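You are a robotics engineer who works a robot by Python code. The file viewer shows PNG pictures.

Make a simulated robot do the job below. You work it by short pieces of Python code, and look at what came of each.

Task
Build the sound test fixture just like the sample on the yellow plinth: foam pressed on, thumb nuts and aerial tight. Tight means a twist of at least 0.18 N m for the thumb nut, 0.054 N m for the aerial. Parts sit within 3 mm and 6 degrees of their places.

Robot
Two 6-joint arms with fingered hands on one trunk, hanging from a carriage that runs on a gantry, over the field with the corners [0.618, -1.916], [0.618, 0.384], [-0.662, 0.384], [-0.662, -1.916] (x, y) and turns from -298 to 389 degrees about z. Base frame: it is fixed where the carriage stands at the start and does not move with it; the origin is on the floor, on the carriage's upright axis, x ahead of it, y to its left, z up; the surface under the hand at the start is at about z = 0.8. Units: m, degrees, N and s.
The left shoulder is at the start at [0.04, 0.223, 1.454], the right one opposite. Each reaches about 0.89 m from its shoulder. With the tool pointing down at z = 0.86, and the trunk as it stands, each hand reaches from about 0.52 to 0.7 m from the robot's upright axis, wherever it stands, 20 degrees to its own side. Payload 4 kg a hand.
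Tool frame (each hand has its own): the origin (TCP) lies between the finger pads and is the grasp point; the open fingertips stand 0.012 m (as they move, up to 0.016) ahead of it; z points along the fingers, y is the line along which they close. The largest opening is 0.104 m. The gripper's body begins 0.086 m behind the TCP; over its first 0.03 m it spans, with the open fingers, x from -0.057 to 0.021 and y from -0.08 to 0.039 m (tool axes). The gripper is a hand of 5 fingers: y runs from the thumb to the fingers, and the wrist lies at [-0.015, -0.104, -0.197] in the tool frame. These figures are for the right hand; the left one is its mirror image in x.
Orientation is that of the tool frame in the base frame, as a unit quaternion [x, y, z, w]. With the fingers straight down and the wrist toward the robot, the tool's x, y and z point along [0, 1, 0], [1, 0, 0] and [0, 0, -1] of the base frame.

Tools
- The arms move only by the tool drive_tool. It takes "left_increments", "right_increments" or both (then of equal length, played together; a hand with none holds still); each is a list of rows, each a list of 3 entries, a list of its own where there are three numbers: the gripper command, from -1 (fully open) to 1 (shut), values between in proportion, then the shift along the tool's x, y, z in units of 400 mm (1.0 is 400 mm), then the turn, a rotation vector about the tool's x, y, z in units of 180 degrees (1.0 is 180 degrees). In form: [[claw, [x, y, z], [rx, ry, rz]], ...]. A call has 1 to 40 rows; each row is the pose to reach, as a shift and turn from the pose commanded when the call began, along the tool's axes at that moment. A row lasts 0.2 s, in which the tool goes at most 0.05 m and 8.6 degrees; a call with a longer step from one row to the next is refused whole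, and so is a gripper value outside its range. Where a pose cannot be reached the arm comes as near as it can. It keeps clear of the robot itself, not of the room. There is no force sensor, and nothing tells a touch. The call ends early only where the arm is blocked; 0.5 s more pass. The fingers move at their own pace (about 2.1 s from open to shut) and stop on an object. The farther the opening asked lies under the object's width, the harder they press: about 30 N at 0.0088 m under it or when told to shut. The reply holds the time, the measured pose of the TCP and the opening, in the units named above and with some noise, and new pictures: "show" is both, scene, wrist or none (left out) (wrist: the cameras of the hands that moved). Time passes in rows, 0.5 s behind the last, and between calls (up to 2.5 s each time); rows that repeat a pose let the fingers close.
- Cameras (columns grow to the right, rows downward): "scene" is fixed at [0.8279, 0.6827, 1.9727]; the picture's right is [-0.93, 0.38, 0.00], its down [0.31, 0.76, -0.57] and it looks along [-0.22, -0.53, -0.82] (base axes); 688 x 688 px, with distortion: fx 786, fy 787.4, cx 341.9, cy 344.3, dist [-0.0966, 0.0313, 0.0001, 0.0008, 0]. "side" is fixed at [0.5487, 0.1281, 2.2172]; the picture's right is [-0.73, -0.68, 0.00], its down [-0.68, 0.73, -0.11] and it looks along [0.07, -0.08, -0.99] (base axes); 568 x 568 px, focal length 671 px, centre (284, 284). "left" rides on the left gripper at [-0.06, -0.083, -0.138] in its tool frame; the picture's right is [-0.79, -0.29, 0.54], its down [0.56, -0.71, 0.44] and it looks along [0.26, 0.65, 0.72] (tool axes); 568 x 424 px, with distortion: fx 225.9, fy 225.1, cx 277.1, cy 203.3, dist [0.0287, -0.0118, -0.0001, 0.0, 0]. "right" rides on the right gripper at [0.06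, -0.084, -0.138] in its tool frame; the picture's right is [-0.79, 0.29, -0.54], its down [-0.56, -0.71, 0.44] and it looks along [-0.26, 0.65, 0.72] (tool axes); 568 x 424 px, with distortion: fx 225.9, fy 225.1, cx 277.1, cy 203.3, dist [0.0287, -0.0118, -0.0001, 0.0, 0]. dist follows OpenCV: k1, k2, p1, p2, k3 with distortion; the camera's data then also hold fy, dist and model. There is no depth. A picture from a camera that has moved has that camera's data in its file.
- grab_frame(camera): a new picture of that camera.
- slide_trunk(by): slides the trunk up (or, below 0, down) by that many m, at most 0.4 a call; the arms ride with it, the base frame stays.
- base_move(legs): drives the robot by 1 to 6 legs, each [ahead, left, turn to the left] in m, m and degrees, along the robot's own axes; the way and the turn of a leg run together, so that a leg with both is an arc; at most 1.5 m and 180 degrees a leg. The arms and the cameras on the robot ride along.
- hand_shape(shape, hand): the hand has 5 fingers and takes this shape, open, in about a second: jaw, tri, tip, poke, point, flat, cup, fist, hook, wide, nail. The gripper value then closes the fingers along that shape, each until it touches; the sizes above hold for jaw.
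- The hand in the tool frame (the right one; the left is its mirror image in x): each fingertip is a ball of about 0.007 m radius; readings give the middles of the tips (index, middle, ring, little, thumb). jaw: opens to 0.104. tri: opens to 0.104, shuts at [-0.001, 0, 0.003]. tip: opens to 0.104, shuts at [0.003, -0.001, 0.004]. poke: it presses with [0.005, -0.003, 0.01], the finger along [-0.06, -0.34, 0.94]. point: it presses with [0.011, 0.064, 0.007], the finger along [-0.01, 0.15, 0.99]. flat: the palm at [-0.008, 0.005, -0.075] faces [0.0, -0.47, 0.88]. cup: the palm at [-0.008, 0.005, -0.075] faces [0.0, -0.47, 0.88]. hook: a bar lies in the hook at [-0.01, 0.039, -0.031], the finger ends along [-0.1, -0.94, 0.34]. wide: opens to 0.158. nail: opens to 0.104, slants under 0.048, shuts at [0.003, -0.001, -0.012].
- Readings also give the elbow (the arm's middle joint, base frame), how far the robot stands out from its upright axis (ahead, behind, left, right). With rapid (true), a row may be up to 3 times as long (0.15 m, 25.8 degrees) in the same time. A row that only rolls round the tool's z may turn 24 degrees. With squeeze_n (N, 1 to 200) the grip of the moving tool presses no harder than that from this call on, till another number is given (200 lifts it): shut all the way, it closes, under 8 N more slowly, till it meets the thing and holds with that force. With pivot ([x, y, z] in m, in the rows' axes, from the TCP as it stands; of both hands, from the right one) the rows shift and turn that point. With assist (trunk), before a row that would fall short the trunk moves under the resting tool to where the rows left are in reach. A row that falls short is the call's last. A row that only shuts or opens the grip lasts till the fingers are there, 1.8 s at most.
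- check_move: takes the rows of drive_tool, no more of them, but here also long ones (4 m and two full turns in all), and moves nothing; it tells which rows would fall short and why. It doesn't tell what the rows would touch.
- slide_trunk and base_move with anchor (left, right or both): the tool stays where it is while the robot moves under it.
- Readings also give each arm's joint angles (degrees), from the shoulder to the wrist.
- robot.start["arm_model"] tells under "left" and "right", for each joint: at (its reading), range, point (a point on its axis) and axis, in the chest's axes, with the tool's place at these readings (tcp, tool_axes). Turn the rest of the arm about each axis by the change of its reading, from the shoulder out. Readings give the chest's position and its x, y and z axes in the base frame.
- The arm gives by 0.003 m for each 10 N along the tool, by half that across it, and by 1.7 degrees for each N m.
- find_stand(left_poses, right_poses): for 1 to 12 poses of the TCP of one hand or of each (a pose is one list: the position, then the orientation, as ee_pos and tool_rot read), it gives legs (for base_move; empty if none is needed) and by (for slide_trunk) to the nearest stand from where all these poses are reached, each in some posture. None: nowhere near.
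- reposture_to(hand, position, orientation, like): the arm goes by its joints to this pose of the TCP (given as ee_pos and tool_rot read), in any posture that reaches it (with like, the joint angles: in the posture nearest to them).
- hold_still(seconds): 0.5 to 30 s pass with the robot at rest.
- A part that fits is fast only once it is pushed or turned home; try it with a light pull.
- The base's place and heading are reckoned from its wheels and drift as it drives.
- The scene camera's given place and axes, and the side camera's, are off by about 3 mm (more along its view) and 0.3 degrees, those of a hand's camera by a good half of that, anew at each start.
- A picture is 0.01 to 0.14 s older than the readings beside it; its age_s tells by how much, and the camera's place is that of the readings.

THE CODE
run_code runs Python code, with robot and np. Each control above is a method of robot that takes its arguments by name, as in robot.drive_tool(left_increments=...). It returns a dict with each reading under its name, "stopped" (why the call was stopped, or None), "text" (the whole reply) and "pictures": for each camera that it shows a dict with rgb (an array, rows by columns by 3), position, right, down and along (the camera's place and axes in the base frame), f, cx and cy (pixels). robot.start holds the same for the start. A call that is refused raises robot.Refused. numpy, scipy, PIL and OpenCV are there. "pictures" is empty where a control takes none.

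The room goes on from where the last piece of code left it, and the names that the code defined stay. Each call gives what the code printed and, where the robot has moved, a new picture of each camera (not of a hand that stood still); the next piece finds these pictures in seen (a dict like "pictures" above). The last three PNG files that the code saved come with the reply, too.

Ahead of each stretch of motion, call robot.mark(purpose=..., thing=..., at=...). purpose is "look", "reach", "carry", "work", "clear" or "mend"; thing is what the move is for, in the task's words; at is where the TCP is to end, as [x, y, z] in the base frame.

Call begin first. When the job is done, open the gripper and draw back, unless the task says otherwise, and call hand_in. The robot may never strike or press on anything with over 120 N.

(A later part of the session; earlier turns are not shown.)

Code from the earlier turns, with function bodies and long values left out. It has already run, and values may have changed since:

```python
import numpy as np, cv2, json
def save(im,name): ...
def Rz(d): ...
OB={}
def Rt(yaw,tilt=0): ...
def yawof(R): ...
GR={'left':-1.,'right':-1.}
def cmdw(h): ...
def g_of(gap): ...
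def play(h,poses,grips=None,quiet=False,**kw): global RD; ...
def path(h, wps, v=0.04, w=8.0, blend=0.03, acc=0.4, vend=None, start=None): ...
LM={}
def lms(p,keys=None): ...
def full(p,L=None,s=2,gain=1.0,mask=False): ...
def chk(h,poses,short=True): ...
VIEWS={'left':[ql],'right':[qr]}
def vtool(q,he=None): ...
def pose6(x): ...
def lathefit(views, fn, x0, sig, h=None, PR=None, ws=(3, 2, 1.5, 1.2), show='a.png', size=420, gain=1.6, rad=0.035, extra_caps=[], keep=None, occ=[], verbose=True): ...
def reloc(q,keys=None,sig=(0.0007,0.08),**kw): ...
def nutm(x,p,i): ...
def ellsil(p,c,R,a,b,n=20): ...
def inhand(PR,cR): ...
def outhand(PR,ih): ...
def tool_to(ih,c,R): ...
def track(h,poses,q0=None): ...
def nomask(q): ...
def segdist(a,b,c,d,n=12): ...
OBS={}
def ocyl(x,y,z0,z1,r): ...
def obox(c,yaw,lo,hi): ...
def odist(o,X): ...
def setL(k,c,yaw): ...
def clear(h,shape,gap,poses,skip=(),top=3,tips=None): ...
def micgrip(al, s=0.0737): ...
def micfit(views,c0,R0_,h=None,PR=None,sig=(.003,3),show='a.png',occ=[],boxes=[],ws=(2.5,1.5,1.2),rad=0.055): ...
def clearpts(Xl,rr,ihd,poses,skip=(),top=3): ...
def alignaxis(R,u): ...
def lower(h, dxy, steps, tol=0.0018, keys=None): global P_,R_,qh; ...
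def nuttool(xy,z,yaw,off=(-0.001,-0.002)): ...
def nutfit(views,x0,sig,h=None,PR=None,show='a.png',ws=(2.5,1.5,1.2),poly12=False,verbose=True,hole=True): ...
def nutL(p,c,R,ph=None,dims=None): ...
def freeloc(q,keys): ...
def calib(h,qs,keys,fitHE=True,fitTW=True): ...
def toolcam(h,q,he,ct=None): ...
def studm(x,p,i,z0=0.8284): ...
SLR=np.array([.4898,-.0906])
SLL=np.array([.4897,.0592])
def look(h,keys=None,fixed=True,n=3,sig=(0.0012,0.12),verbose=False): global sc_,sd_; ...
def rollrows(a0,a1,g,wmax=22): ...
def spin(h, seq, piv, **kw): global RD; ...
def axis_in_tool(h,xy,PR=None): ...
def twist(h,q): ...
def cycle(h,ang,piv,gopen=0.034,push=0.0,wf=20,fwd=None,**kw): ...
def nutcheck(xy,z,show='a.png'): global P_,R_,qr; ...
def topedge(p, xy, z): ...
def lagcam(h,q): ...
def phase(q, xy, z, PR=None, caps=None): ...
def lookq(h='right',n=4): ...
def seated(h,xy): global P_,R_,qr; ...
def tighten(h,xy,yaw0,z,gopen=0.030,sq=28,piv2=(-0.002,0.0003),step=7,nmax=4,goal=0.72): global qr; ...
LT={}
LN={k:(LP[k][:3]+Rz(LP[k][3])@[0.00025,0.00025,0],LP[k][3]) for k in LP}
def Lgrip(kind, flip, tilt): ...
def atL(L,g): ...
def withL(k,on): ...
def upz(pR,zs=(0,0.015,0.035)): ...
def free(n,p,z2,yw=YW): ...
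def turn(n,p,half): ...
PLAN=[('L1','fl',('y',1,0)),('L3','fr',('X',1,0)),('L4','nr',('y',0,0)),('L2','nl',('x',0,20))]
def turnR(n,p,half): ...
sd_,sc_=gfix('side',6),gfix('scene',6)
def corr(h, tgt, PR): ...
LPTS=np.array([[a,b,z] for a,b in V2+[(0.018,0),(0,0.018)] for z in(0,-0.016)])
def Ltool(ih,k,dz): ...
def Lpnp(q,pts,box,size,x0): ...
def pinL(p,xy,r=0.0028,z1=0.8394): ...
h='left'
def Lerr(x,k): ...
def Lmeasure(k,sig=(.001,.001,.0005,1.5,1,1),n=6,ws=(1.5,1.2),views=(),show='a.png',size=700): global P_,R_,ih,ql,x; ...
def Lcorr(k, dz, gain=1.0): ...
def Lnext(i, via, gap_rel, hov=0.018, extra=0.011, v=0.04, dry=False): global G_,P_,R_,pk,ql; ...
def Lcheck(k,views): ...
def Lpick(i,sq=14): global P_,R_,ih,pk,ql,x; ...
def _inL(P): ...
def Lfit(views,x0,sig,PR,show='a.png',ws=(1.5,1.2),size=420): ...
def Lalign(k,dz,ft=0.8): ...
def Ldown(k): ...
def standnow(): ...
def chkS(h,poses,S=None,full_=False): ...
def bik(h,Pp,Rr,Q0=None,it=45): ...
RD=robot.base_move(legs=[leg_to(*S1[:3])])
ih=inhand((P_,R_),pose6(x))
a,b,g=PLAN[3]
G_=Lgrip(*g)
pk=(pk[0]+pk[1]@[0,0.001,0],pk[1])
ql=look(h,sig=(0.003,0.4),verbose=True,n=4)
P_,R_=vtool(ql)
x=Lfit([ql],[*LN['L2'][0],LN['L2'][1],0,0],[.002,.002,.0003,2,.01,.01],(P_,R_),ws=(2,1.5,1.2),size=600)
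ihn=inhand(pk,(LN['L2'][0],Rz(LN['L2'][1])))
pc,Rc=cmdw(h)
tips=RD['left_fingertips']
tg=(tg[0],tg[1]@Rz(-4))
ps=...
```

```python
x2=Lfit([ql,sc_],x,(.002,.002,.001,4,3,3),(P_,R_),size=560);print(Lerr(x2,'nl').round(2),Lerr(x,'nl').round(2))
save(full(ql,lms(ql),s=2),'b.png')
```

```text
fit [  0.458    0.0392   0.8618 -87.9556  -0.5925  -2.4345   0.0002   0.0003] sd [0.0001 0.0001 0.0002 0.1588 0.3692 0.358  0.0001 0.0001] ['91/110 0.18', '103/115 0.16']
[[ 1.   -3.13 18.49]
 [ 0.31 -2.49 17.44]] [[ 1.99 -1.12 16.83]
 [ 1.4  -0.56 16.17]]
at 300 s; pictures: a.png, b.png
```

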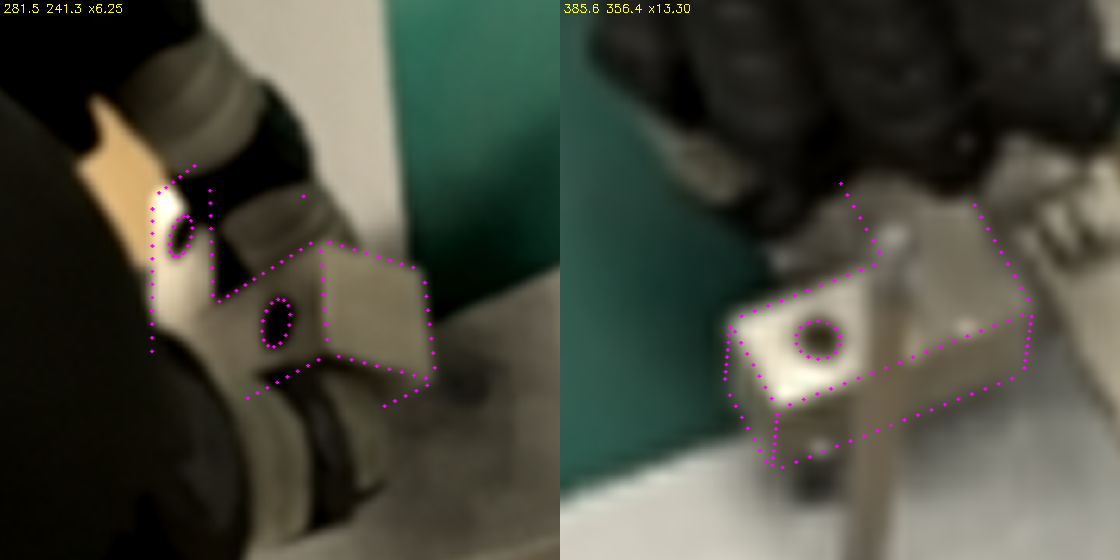

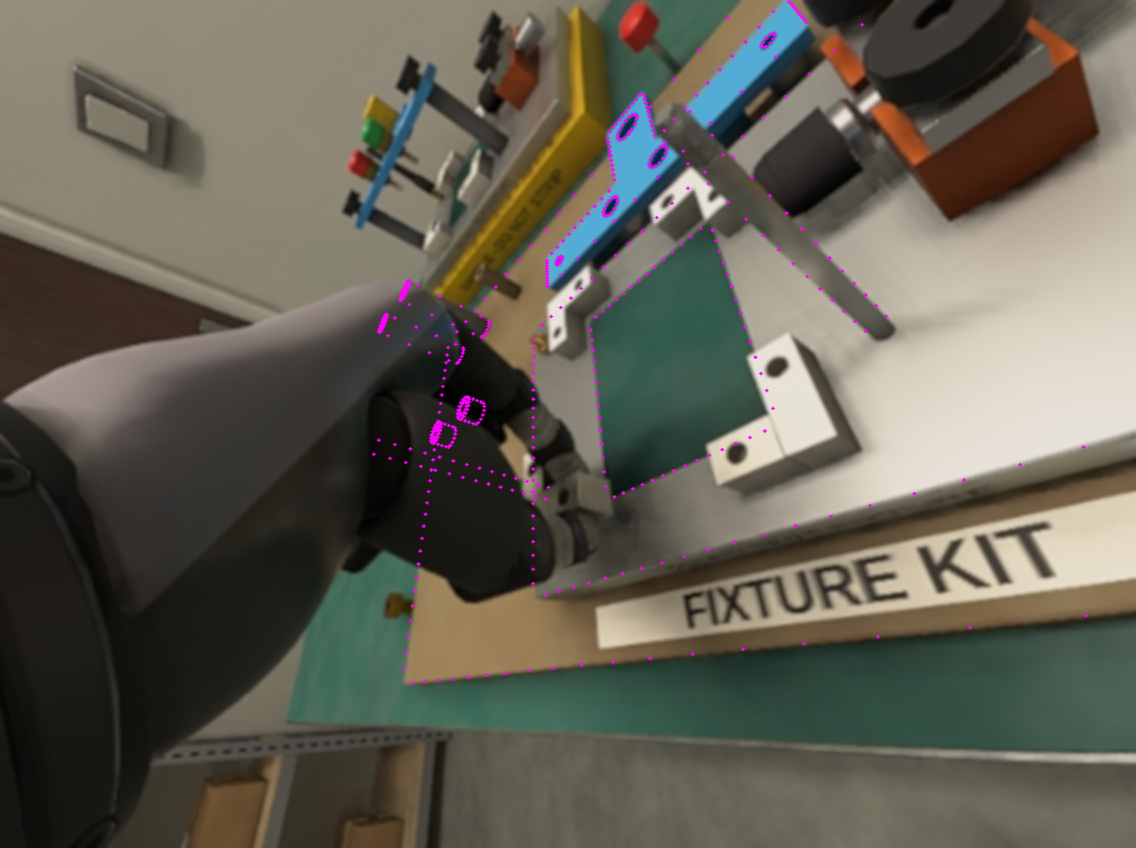

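```python
x=x2;ih=inhand((P_,R_),pose6(x))
_Lm=Lmeasure
def Lmeasure(k,**kw): _Lm(k,views=('sc_',),size=520,**kw)
Lalign('nl',0.0135)
ok=Ldown('nl');print(ok)
```

```text
corr [-1.   2.5 -4.6] [ 2.  -0.4 -1.9]
fit [  0.4555   0.0418   0.857  -85.9413   0.5983  -0.9318   0.0002   0.0003] sd [0.0001 0.0001 0.0002 0.1505 0.3106 0.3468 0.0001 0.0001] ['87/112 0.18', '97/123 0.19']
slip [-1.33 -0.73 -0.81] [ 3.78  0.59 -0.18] holes-pins mm [[-0.32, 0.27, 13.08], [-1.75, 1.6, 12.97]] tips [ -6.   10.    3.4  -0.1 -12.6   2.6]
not lined up
False
at 301 s; pictures: scene, left, side, a.png
```

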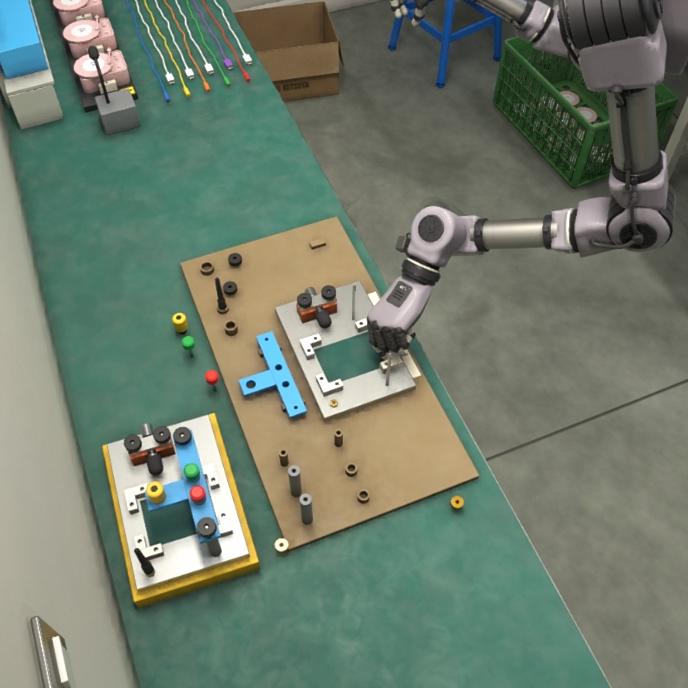

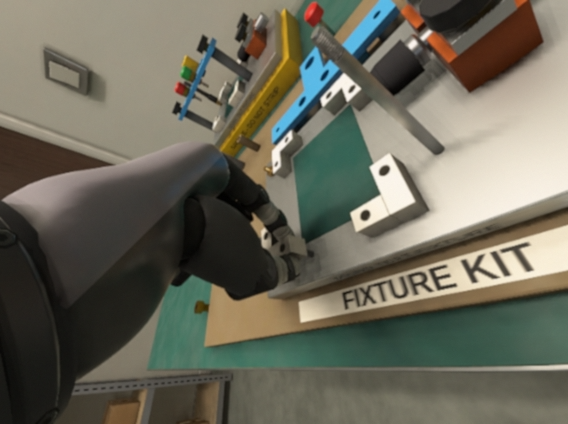

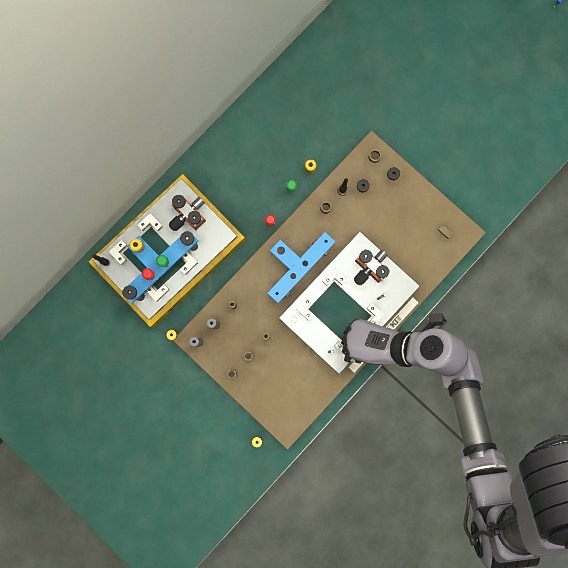

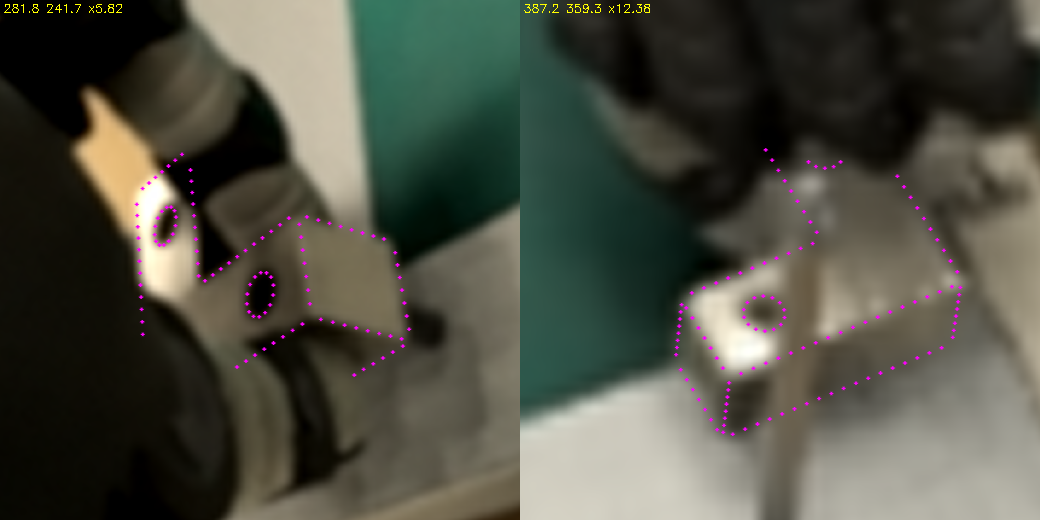

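```python
Lalign('nl',0.013)
ok=Ldown('nl');print(ok)
```

```text
corr [ 0.8 -0.5  0.1] [ 0.7  0.5 -4. ]
fit [  0.4591   0.0424   0.8568 -93.1502   0.0872  -0.9251   0.0003   0.0002] sd [0.0001 0.0001 0.0002 0.1682 0.3192 0.3345 0.0001 0.0001] ['94/111 0.20', '94/123 0.17']
slip [ 1.06  1.01 -0.06] [-3.56  0.12 -0.52] holes-pins mm [[-0.19, -0.04, 12.87], [0.91, -1.21, 12.58]] tips [ -6.1   9.9   4.3   1.1 -13.7   3.2]
not lined up
False
at 302 s; pictures: scene, left, side, a.png
```

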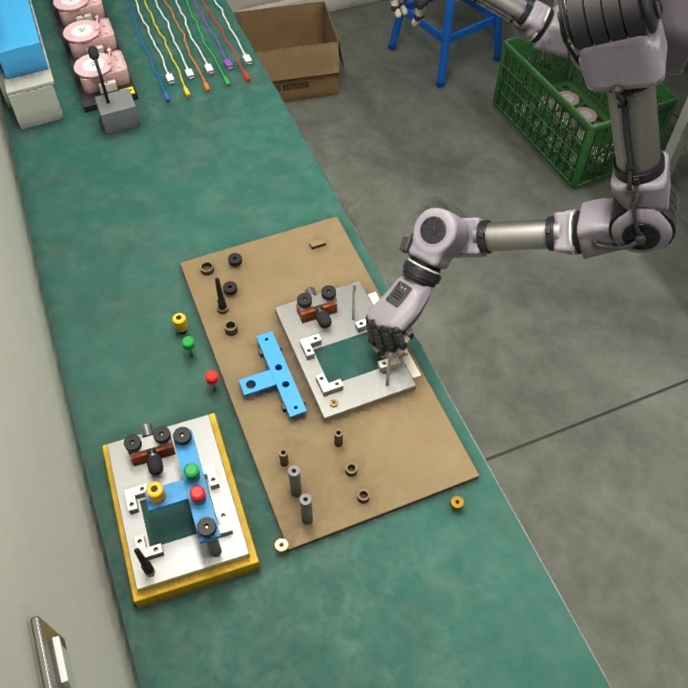

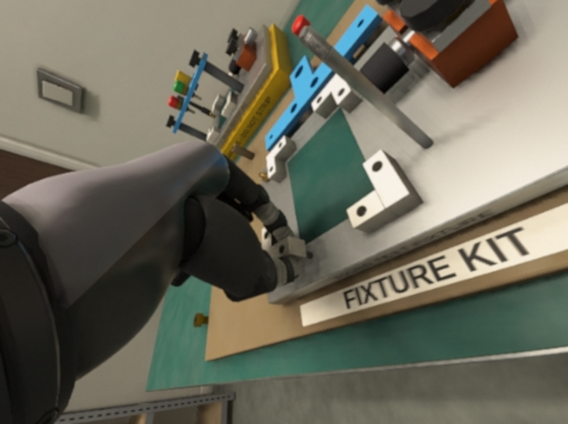

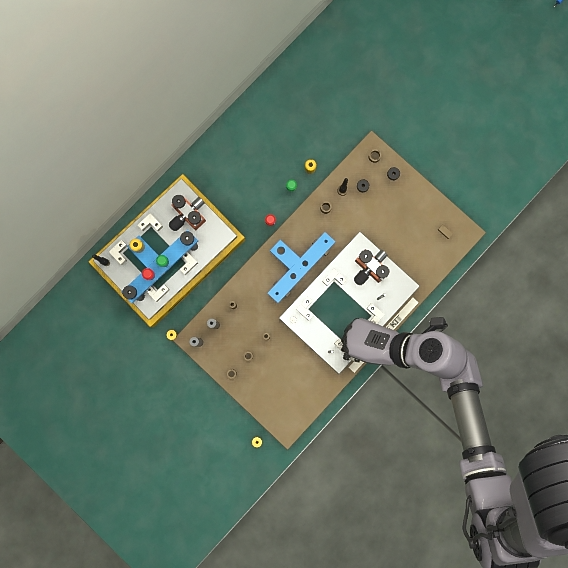

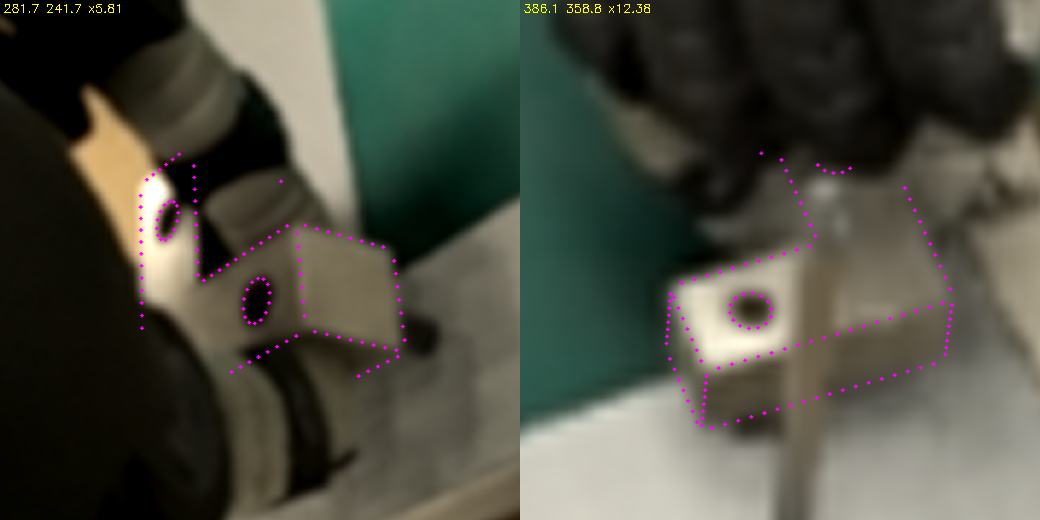

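```python
for i in range(6):
    r_=robot.grab_frame(camera='left');p_=r_['pictures']['left']
    qq=dict(ql);qq['rgb']=p_['rgb'];qq['f32']=p_['rgb'].astype(np.float32);qq.pop('sm',None)
    import io,contextlib
    with contextlib.redirect_stdout(io.StringIO()): xx=Lfit([qq],x,(.001,.001,.0002,4,.5,.5),(P_,R_),show=None,ws=(2,1.5,1.2))
    print(r_.get('time_s'),xx.round(4),r_.get('left_fingertips'))
```

```text
None [  0.4594   0.0429   0.8567 -93.019   -0.2142  -0.4869] None
None [  0.4594   0.0428   0.8567 -93.0606  -0.1836  -0.5549] None
None [  0.4594   0.0428   0.8567 -93.0298  -0.193   -0.5403] None
None [  0.4594   0.0428   0.8567 -93.0259  -0.2056  -0.4514] None
None [  0.4594   0.0429   0.8567 -93.0024  -0.2082  -0.4278] None
None [  0.4594   0.0428   0.8567 -92.9784  -0.1584  -0.4737] None
at 302 s; pictures: none, as the robot has not moved
```

```python
c,Rm=pose6(x);piv=c+Rm@[.027,.007,-.016];dy=2.0
tg=(piv+Rz(dy)@(P_-piv)+[0.0001,0.0001,-0.0006],Rz(dy)@R_);t=corr(h,tg,(P_,R_))
play(h,[t]+path(h,[(t[0]+[0,0,-0.0058],t[1])],v=0.0025,start=t))
Lmeasure('nl',sig=(.001,.001,.001,3,3,3),ws=(2,1.5,1.2))
```

```text
left t=303.1 pos [0.4658 0.0194 0.8505] yaw 12.92 z-axis [ 0.0268  0.3673 -0.9297] | meas-cmd mm [ 0.78 -1.15  0.79] deg [-0.06 -0.25  0.16] gap 0.0093 stopped None
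fit [  0.4584   0.0432   0.8499 -91.3773   0.2242  -4.3761   0.0002   0.0001] sd [0.0001 0.0001 0.0002 0.1493 0.3201 0.3194 0.0001 0.0001] ['91/112 0.14', '104/122 0.15']
slip [-0.07  0.11 -1.35] [ 0.17  0.13 -3.69] holes-pins mm [[-0.06, -0.02, 7.67], [0.45, -0.59, 6.23]] tips [ -6.5   9.7   3.5   1.  -13.2   2.9]
at 303 s; pictures: scene, left, side, a.png
```

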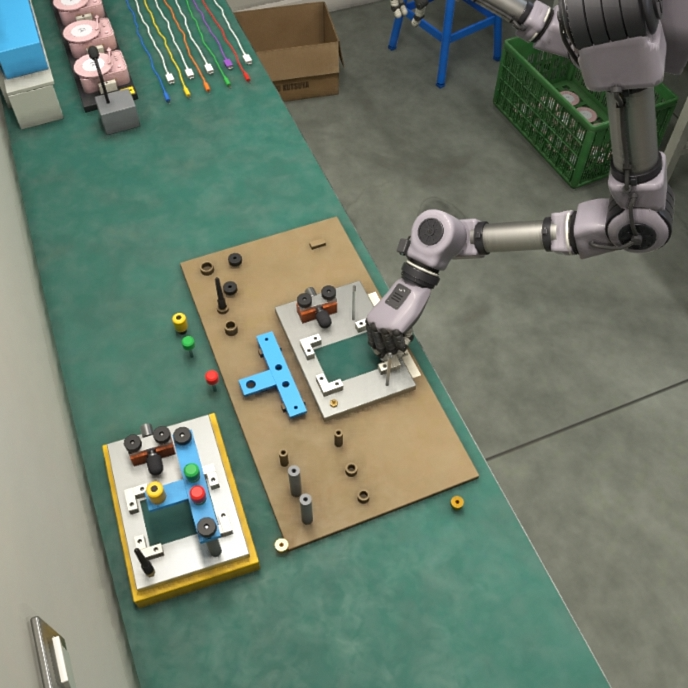

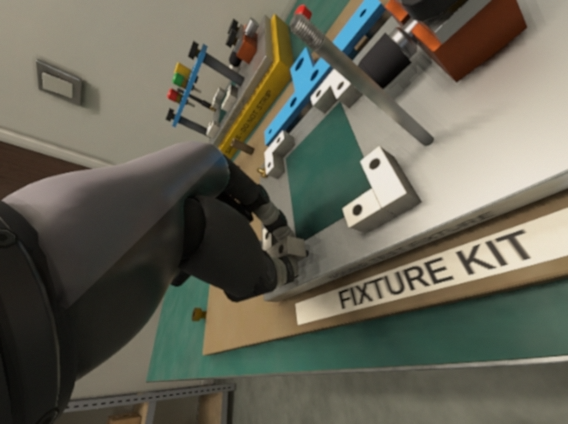

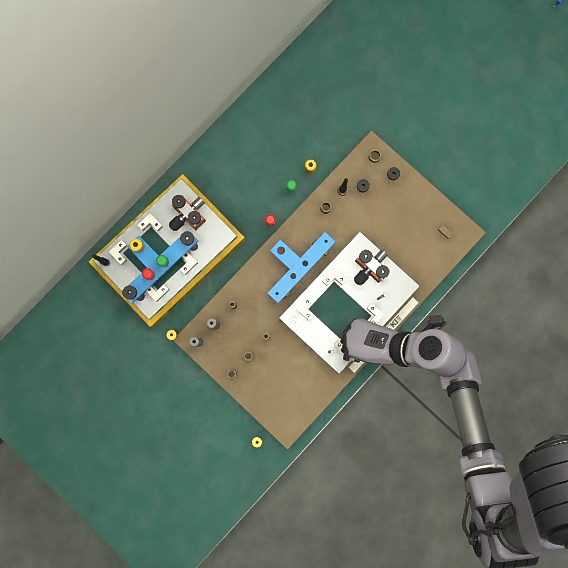

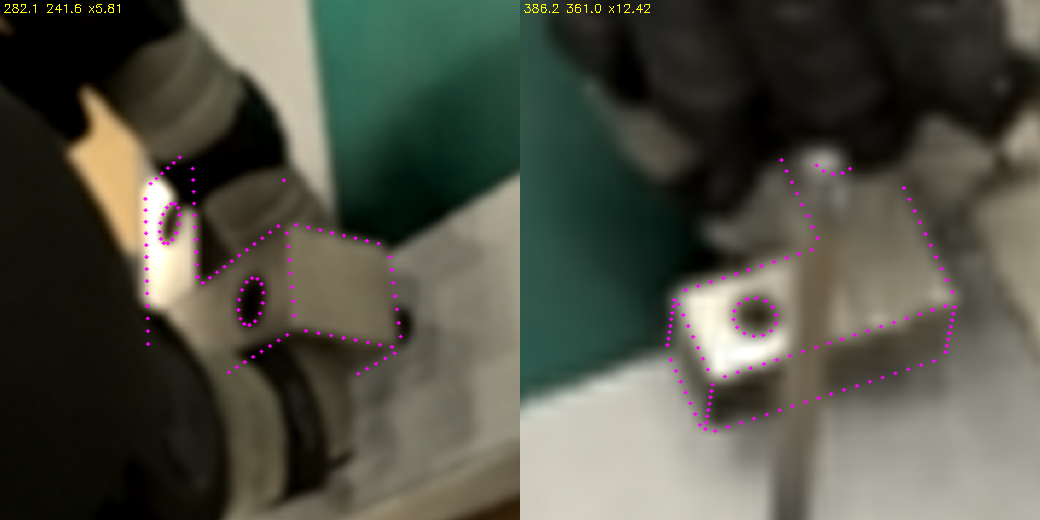

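```python
p,R=cmdw(h);t=(p+[0,-0.0007,-0.001],R)
play(h,[t]+path(h,[(t[0]+[0,0,-0.0055],R)],v=0.003,start=t))
Lmeasure('nl',sig=(.001,.001,.001,3,3,3),ws=(2,1.5,1.2))
```

```text
left t=304.5 pos [0.4648 0.0182 0.8429] yaw 12.94 z-axis [ 0.0256  0.3659 -0.9303] | meas-cmd mm [-0.21 -1.65 -0.31] deg [-0.15 -0.18  0.17] gap 0.0091 stopped None
fit [  0.4587   0.0419   0.8438 -91.2626   0.0284  -1.601    0.0003   0.0003] sd [0.0001 0.0001 0.0002 0.1853 0.3978 0.4056 0.0001 0.0001] ['84/110 0.22', '104/120 0.12']
slip [-0.46 -0.67  1.67] [ 0.14 -0.28  2.67] holes-pins mm [[0.27, -0.56, 0.21], [0.74, -1.05, -0.34]] tips [ -6.5   9.7   3.5   1.  -13.2   2.9]
at 305 s; pictures: scene, left, side, a.png
```

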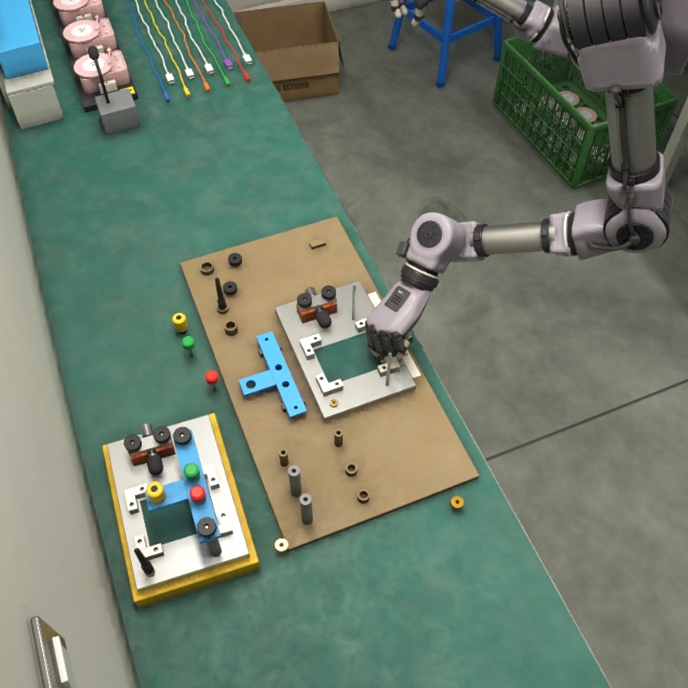

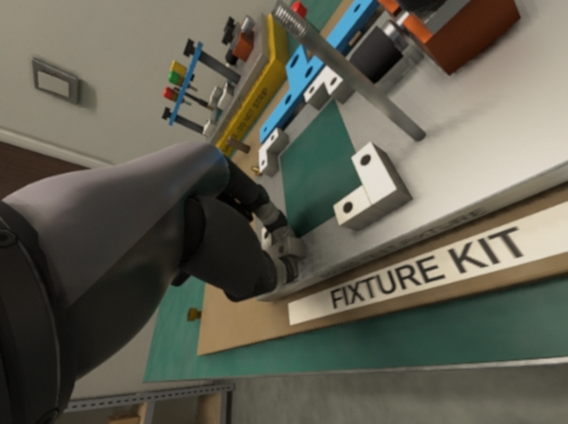

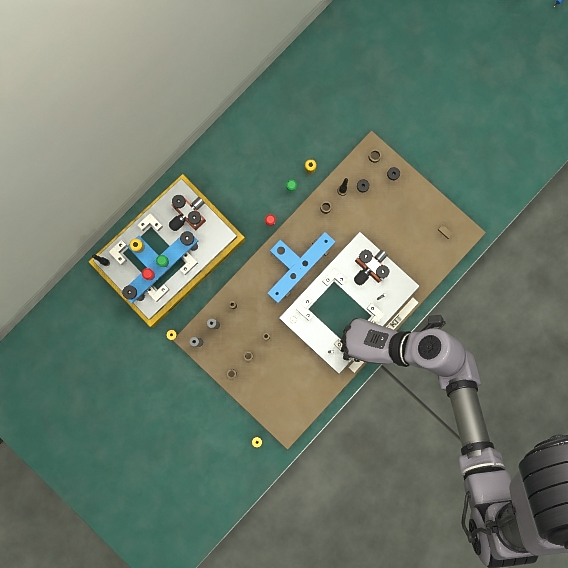

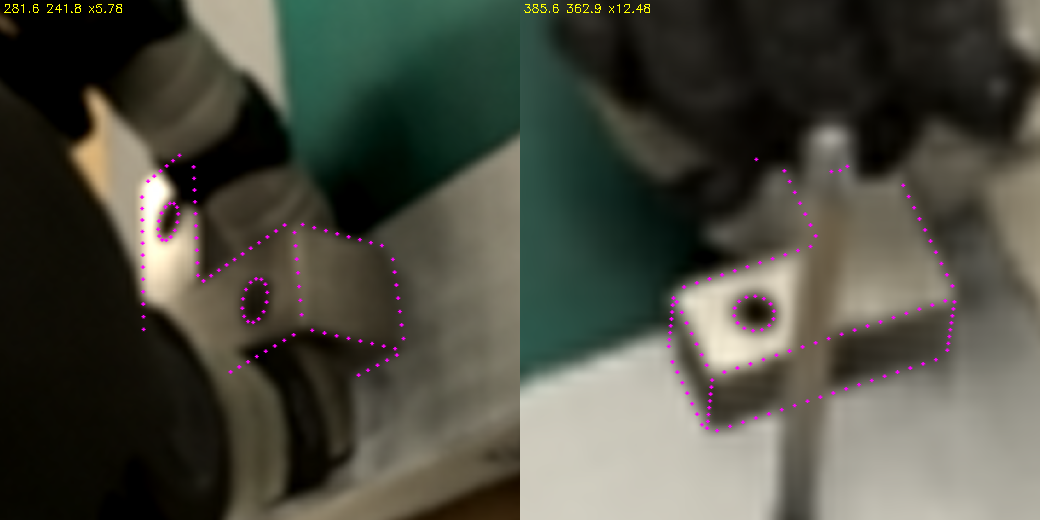

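```python
withL('nl',True);Lmeasure=_Lm
print(OB['post1'],OB['post2'],SLR,SLL)
def ptool(xy,z,yaw,off=(0.002,0.0)): return nuttool(xy,z,yaw,off)
Q0=np.array(RD['left_joint angles'])
for nm,xy,zs in (('p1',(0.7006,0.1798),(0.93,0.886,0.93)),('p2',(0.7006,0.2296),(0.93,0.886,0.93)),('sR',SLR[:2],(0.9,0.95,1.005)),('sL',SLL[:2],(0.9,0.95,1.005))):
    for yw in(-60,-40,-20,0,20,40,60):
        pp=[ptool(xy,z,yw) for z in zs];Q,m=track(h,[(np.array([0.6,0.1,0.92]),Rt(10))]+pp)
        print(nm,yw,m[1:].round(0),Q[-1].round(0),chkS(h,pp),clear(h,'tri',0.03,pp,skip=('post1' if nm=='p1' else 'post2' if nm=='p2' else 'stud',),top=1))
```

```text
[0.7006 0.1798 0.8909 0.009  0.0778] [0.7006 0.2296 0.891  0.0089 0.0778] [ 0.4898 -0.0906] [0.4897 0.0592]
p1 -60 [21. 16. 21.] [-22.  67.   0.  68. 117. -40. -70.] ok [('post2', 13.7, 'th1')]
p1 -40 [12. 21. 12.] [-35.  70.   0.  81.  98. -17. -29.] ok [('post2', 23.9, 'th1')]
p1 -20 [11. 15. 11.] [-38.  63.   0.  84.  35. -16.  42.] ok [('post2', 29.9, 'ring1')]
p1 0 [25. 24. 25.] [-35.  58.   0.  86.  15. -30.  72.] ok [('post2', 29.4, 'ring1')]
p1 20 [32. 27. 32.] [-29.  53.   0.  88.  10. -48.  85.] ok [('post2', 22.9, 'mid0')]
p1 40 [31. 26. 31.] [-20.  48.   0.  87.   8. -65.  95.] ok [('post2', 13.4, 'mid1')]
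p1 60 [29. 23. 29.] [-11.  43.   0.  82.   6. -79. 104.] ok [('post2', 4.2, 'mid1')]
p2 -60 [15.  8. 15.] [-19.  67.   0.  56. 124. -47. -82.] ok [('post1', 5.1, 'idx1')]
p2 -40 [18. 18. 18.] [-34.  72.   0.  70. 127. -23. -58.] ok [('post1', 12.9, 'idx1')]
p2 -20 [ 3. 10.  3.] [-43.  67.   0.  80.  47.  -8.  34.] ok [('post1', 22.4, 'idx0')]
p2 0 [15. 16. 15.] [-42.  63.   0.  81.  14. -20.  79.] ok [('post1', 29.9, 'idx0')]
p2 20 [30. 25. 30.] [-36.  59.   0.  84.  12. -39.  91.] ok [('post1', 28.7, 'th0')]
p2 40 [30. 25. 30.] [-28.  54.   0.  84.  13. -57.  99.] ok [('post1', 20.0, 'th0')]
p2 60 [28. 22. 28.] [-17.  49.   0.  81.  13. -73. 106.] ok [('post1', 10.7, 'th1')]
sR -60 [28. 19. 10.] [-33.  34.   0. 134.  26. -58.   3.] ok [('nut2', 17.6, 'mid0')]
sR -40 [21. 19. 10.] [-30.  18.   0. 134.   8. -66.  14.] ok [('nut2', 17.4, 'idx0')]
sR -20 [13. 13. 12.] [-26.   4.   0. 132. -11. -71.  23.] ok [('nut2', 17.1, 'idx0')]
sR 0 [6. 5. 4.] [-22.  -6.   0. 128. -28. -75.  36.] ok [('nut2', 19.7, 'idx0')]
sR 20 [ 2.  0. -2.] [-18. -12.   0. 123. -41. -81.  52.] [2] ld meet the robot's body 0.016 [('nut2', 24.7, 'idx0')]
sR 40 [ 0. -2. -4.] [-12. -14.   0. 117. -49. -92.  69.] [1, 2] ld meet the robot's body 0.005 [('nut2', 31.1, 'idx0')]
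sR 60 [ 0. -1. -2.] [  -6.  -13.    0.  111.  -51. -104.   86.] [2] ld meet the robot's body 0.038 [('nut2', 30.0, 'th0')]
sL -60 [ 11. -30. -57.] [-66.  71.   0. 114. -22. -10.  73.] [1, 2] t pose from this posture 0.015 [('Tnlb', 44.6, 'idx0')]
sL -40 [ 14. -14. -96.] [-65.  69.   0. 123. -36. -24.  99.] [2] d (1 is at the shoulder) 0.055 [('Tnlb', 44.9, 'idx0')]
sL -20 [  17.    8. -136.] [-66.  74.   0. 126. -46. -38. 129.] [2] d (1 is at the shoulder) 0.029 [('Tnlb', 46.0, 'idx0')]
sL 0 [21. 16.  5.] [-61.  53.   0. 132. -16. -62.  97.] ok [('Tnla', 47.3, 'th0')]
sL 20 [27. 21. 11.] [-46.  31.   0. 133. -16. -80.  87.] ok [('Tnla', 45.6, 'th0')]
sL 40 [23. 24. 13.] [-35.  21.   0. 131. -20. -95.  91.] ok [('Tnlb', 45.1, 'th0')]
sL 60 [21. 16.  6.] [ -27.   17.    0.  127.  -21. -109.  101.] ok [('Tnlb', 45.1, 'th0')]
at 305 s; pictures: scene, side
```

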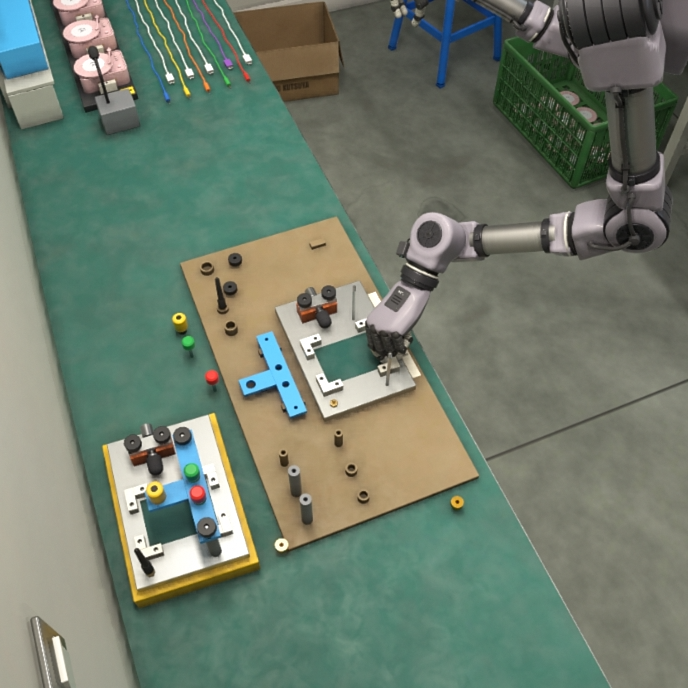

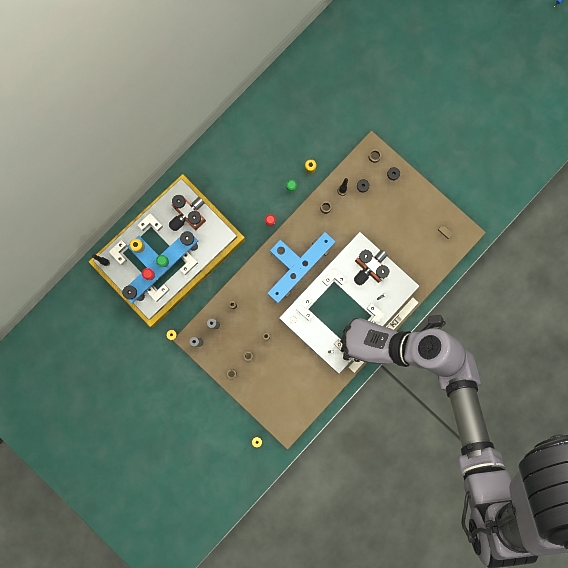

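```python
pc,Rc=cmdw(h);mid=(np.array([0.55,0.02,0.945]),Rt(10))
ps=path(h,[(pc+[0,-0.006,0.035],Rc),(np.array([0.50,-0.005,0.925]),Rt(11,10)),mid],v=0.035,w=8,blend=0.018)
print(len(ps),clear(h,'tip',0.022,ps,skip=('pin','Tnl','plate')),clear(h,'tri',0.104,[mid]),track(h,ps)[1].min(),chk(h,ps)[:30])
pk=ptool((0.7006,0.1798),0.8855,10)
robot.mark(purpose='clear',thing='white corner piece',at=[float(z) for z in mid[0]])
play(h,[(pc,Rc)],[g_of(0.022)],quiet=True);print('released',RD['left_finger_gap'])
play(h,ps)
robot.mark(purpose='reach',thing='grey post',at=[float(z) for z in pk[0]])
RD=robot.hand_shape(shape='tri',hand='left');GR[h]=-1;print(RD['left_finger_gap'],RD['left_shape'],RD['stopped'])
ql=look(h,sig=(0.003,0.4),verbose=True,n=4)
ps=path(h,[(pk[0]+[-0.01,-0.015,0.055],pk[1]),(pk[0]+[0,0,0.022],pk[1])],v=0.03,w=8,blend=0.025)
print(len(ps),clear(h,'tri',0.06,ps),track(h,ps)[1].min())
play(h,ps,g_of(0.031))
ql=look(h,sig=(0.003,0.4),verbose=True,n=4);P_,R_=vtool(ql);print(P_-cmdw(h)[0],RD['left_fingertips'])
for k in LT: Lcheck(k,[sc_,VIEWS[h][-2]])
save(full(ql,lms(ql),s=2),'a.png');save(full(VIEWS[h][-2],None,s=2),'b.png')
```

```text
6 [('studLL', 11.2, 'lit2'), ('board', 32.1, 'th0'), ('Tnrb', 43.9, 'th1')] [('studLL', 42.2, 'th0'), ('Tfla', 89.7, 'mid0'), ('Tflb', 89.7, 'mid0')] 8.395113277537666 every row is in reach
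left fin
released 0.0258
left t=307.7 pos [0.5502 0.0179 0.9456] yaw 10.13 z-axis [-0.0028 -0.0003 -1.    ] | meas-cmd mm [ 0.18 -2.1   0.57] deg [-0.01  0.16  0.13] gap 0.022 stopped None
0.0934 tri None
loc dpos mm [-0.43 -0.3  -0.24] deg [-0.018 -0.226 -0.075] n 380 med 0.13
10 [('post1', 22.7, 'mid0'), ('post2', 34.7, 'mid0'), ('studLL', 41.1, 'th0')] 28.281446846150146
left t=314.5 pos [0.7005 0.18   0.9071] yaw 10.13 z-axis [-0.0015  0.0013 -1.    ] | meas-cmd mm [-0.4   2.17 -0.43] deg [0.07 0.09 0.13] gap 0.0318 stopped None
loc dpos mm [0.98 0.72 0.91] deg [-0.244  0.111 -0.154] n 179 med 0.19
[-0.0004  0.0008  0.    ] [[-0.0077, 0.0238, 0.0043], [0.0095, 0.0235, 0.0044], [0.0264, -0.0074, -0.0549], [0.0423, -0.0102, -0.0626], [0.0002, -0.023, 0.0035]]
fit [ 0.4587 -0.0741  0.8452  2.0365 -1.7913  2.7445] sd [0.0001 0.0001 0.0002 0.1479 0.2751 0.2582] ['161/176 0.22', '135/149 0.41']
nr off mm [ 0.65 -1.18  0.78] 1.94
fit [ 0.5993 -0.0732  0.8457 90.3315 -2.106   1.894 ] sd [0.0001 0.0001 0.0002 0.1476 0.2575 0.2873] ['142/167 0.19', '157/163 0.16']
fr off mm [-0.65 -0.49  1.27] 0.23
fit [  0.5992   0.0422   0.8456 180.8317  -1.1785   1.4463] sd [0.0001 0.0001 0.0002 0.2027 0.3337 0.3145] ['89/160 0.28', '154/176 0.16']
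fl off mm [-0.58  0.1   1.16] 0.73
fit [  0.4583   0.0425   0.8446 -90.332   -0.5694   1.1545] sd [0.     0.0001 0.0004 0.1312 0.3231 0.3273] ['36/164 0.61', '153/163 0.16']
nl off mm [0.54 0.67 0.19] -0.43
at 314 s; pictures: scene, left, side, a.png, b.png
```

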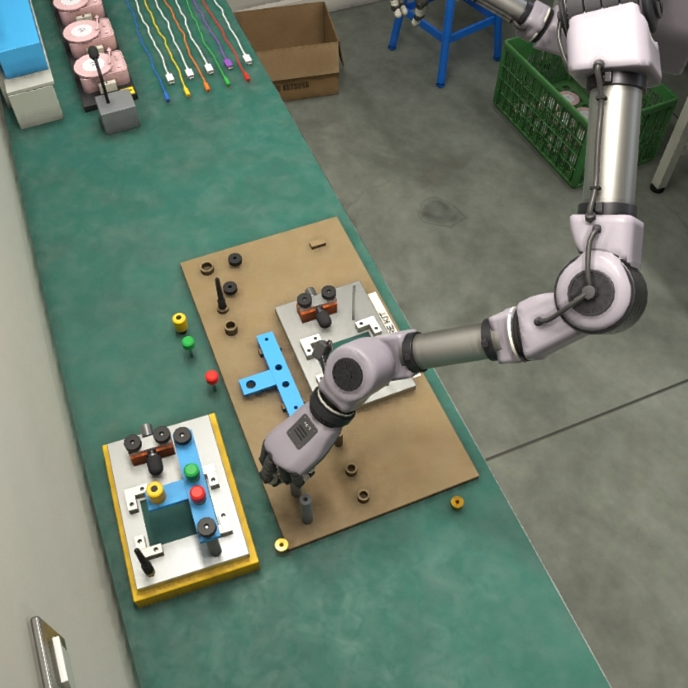

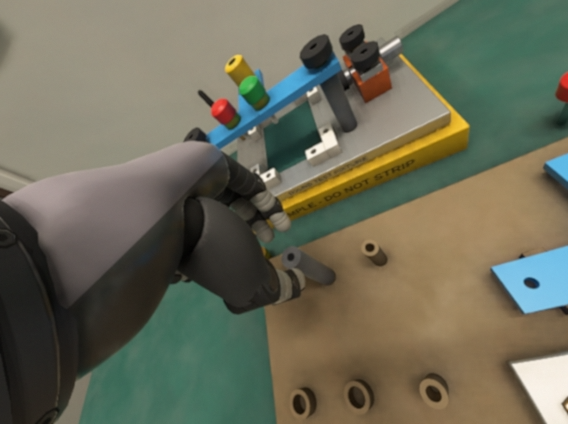

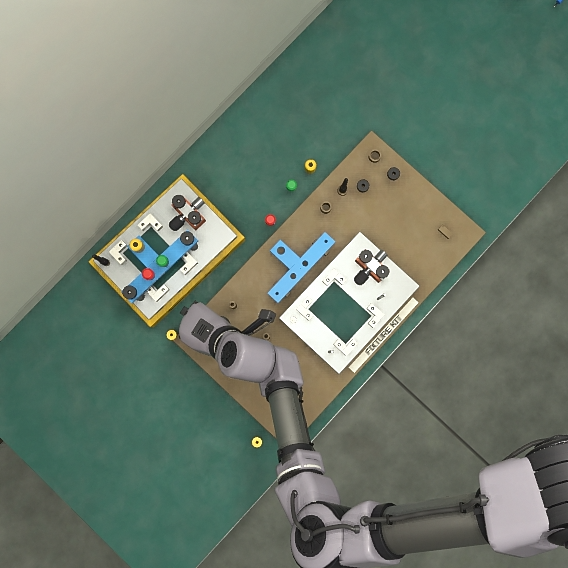

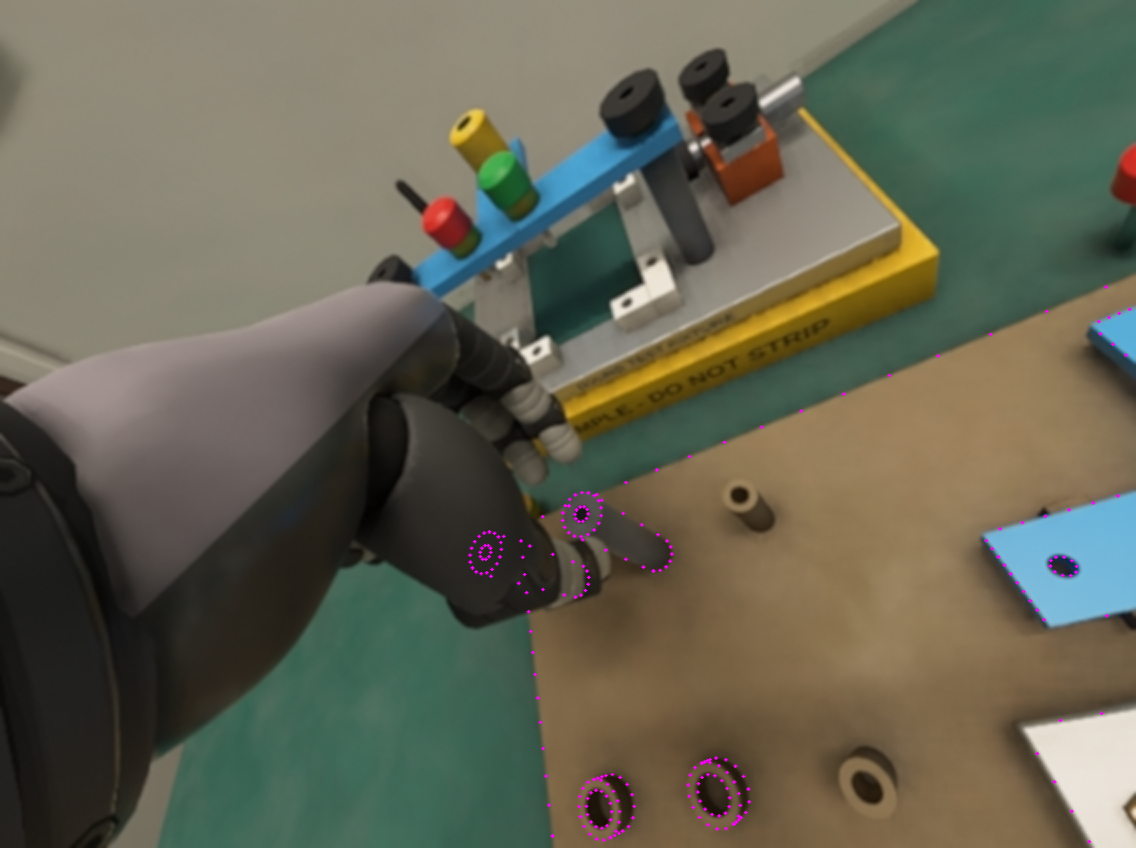

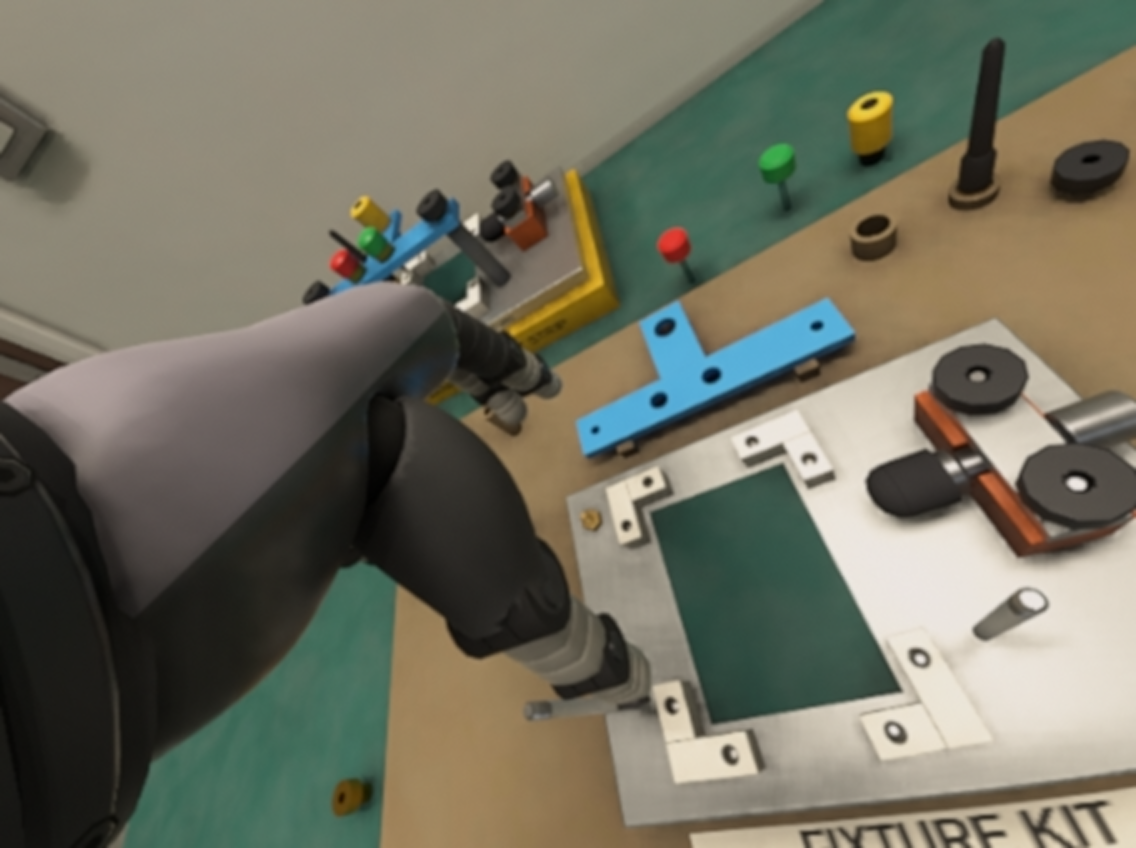

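```python
PLEN=0.0785
def postfn(x):
    c,R=pose6([x[0],x[1],x[2],0,x[3],x[4]]);return c,R,[(-PLEN,0,x[5],x[5])],[(0,x[5]),(0,0.0034),(-PLEN,x[5])]
def postfit(views,x0,sig,PR,ws=(2,1.5,1.2),show='a.png',size=500,rad=0.055):
    return lathefit([nomask(v) for v in views],postfn,[*x0[:5],0.009],list(sig)+[0.0002],h='left',PR=PR,ws=ws,show=show,size=size,rad=rad)
def pick_round(h,xy,z,yaw,sq,off,v=0.015,nclose=2):
    global ql,P_,R_,pk
    pk=nuttool(xy,z,yaw,off);t=corr(h,pk,(P_,R_));pc,Rc=cmdw(h)
    ps=path(h,[(np.r_[t[0][:2],pc[2]-0.006],t[1]),t],v=v,blend=0.004)
    play(h,ps+[t]*nclose,[GR[h]]*len(ps)+[1.0]*nclose,squeeze_n=sq)
xp1=postfit([ql],[0.7006,0.1798,0.8909,0,0],[.002,.002,.0004,.05,.05],(P_,R_))
pick_round(h,xp1[:2],xp1[2]-0.0055,10,14,(0.002,0.0))
LM.pop('post1');OBS.pop('post1')
ql=look(h,sig=(0.003,0.4),verbose=True,n=4);P_,R_=vtool(ql);print(P_-pk[0],RD['left_fingertips'])
xq=postfit([ql,sc_],xp1,[.002,.002,.0005,2,2],(P_,R_),ws=(3,2,1.5,1.2));print(xq-xp1)
```

```text
fit [ 0.7006  0.18    0.8907  0.0024 -0.0008  0.009 ] sd [0.0002 0.0002 0.0004 0.0483 0.0483 0.0001] ['53/59 0.19']
left t=317.2 pos [0.7005 0.1783 0.8852] yaw 10.13 z-axis [ 0.0072 -0.0008 -1.    ] | meas-cmd mm [-0.96  1.07 -0.05] deg [-0.27 -0.12  0.12] gap 0.0101 stopped None
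loc dpos mm [ 0.31 -0.39  0.21] deg [-0.022 -0.018  0.016] n 112 med 0.20
[-0.0001  0.0003  0.0001] [[-0.0061, 0.0112, 0.0033], [0.0091, 0.0119, 0.0039], [0.026, -0.0071, -0.0573], [0.0416, -0.0095, -0.0631], [0.0001, -0.0133, 0.0032]]
fit [ 0.7004  0.1804  0.8907 -0.0314  0.1039  0.009 ] sd [0.0002 0.0002 0.0004 0.1913 0.2231 0.0001] ['49/53 0.33', '8/10 0.19']
[-0.0002  0.0003  0.     -0.0338  0.1047  0.0001]
at 317 s; pictures: scene, left, side, a.png
```

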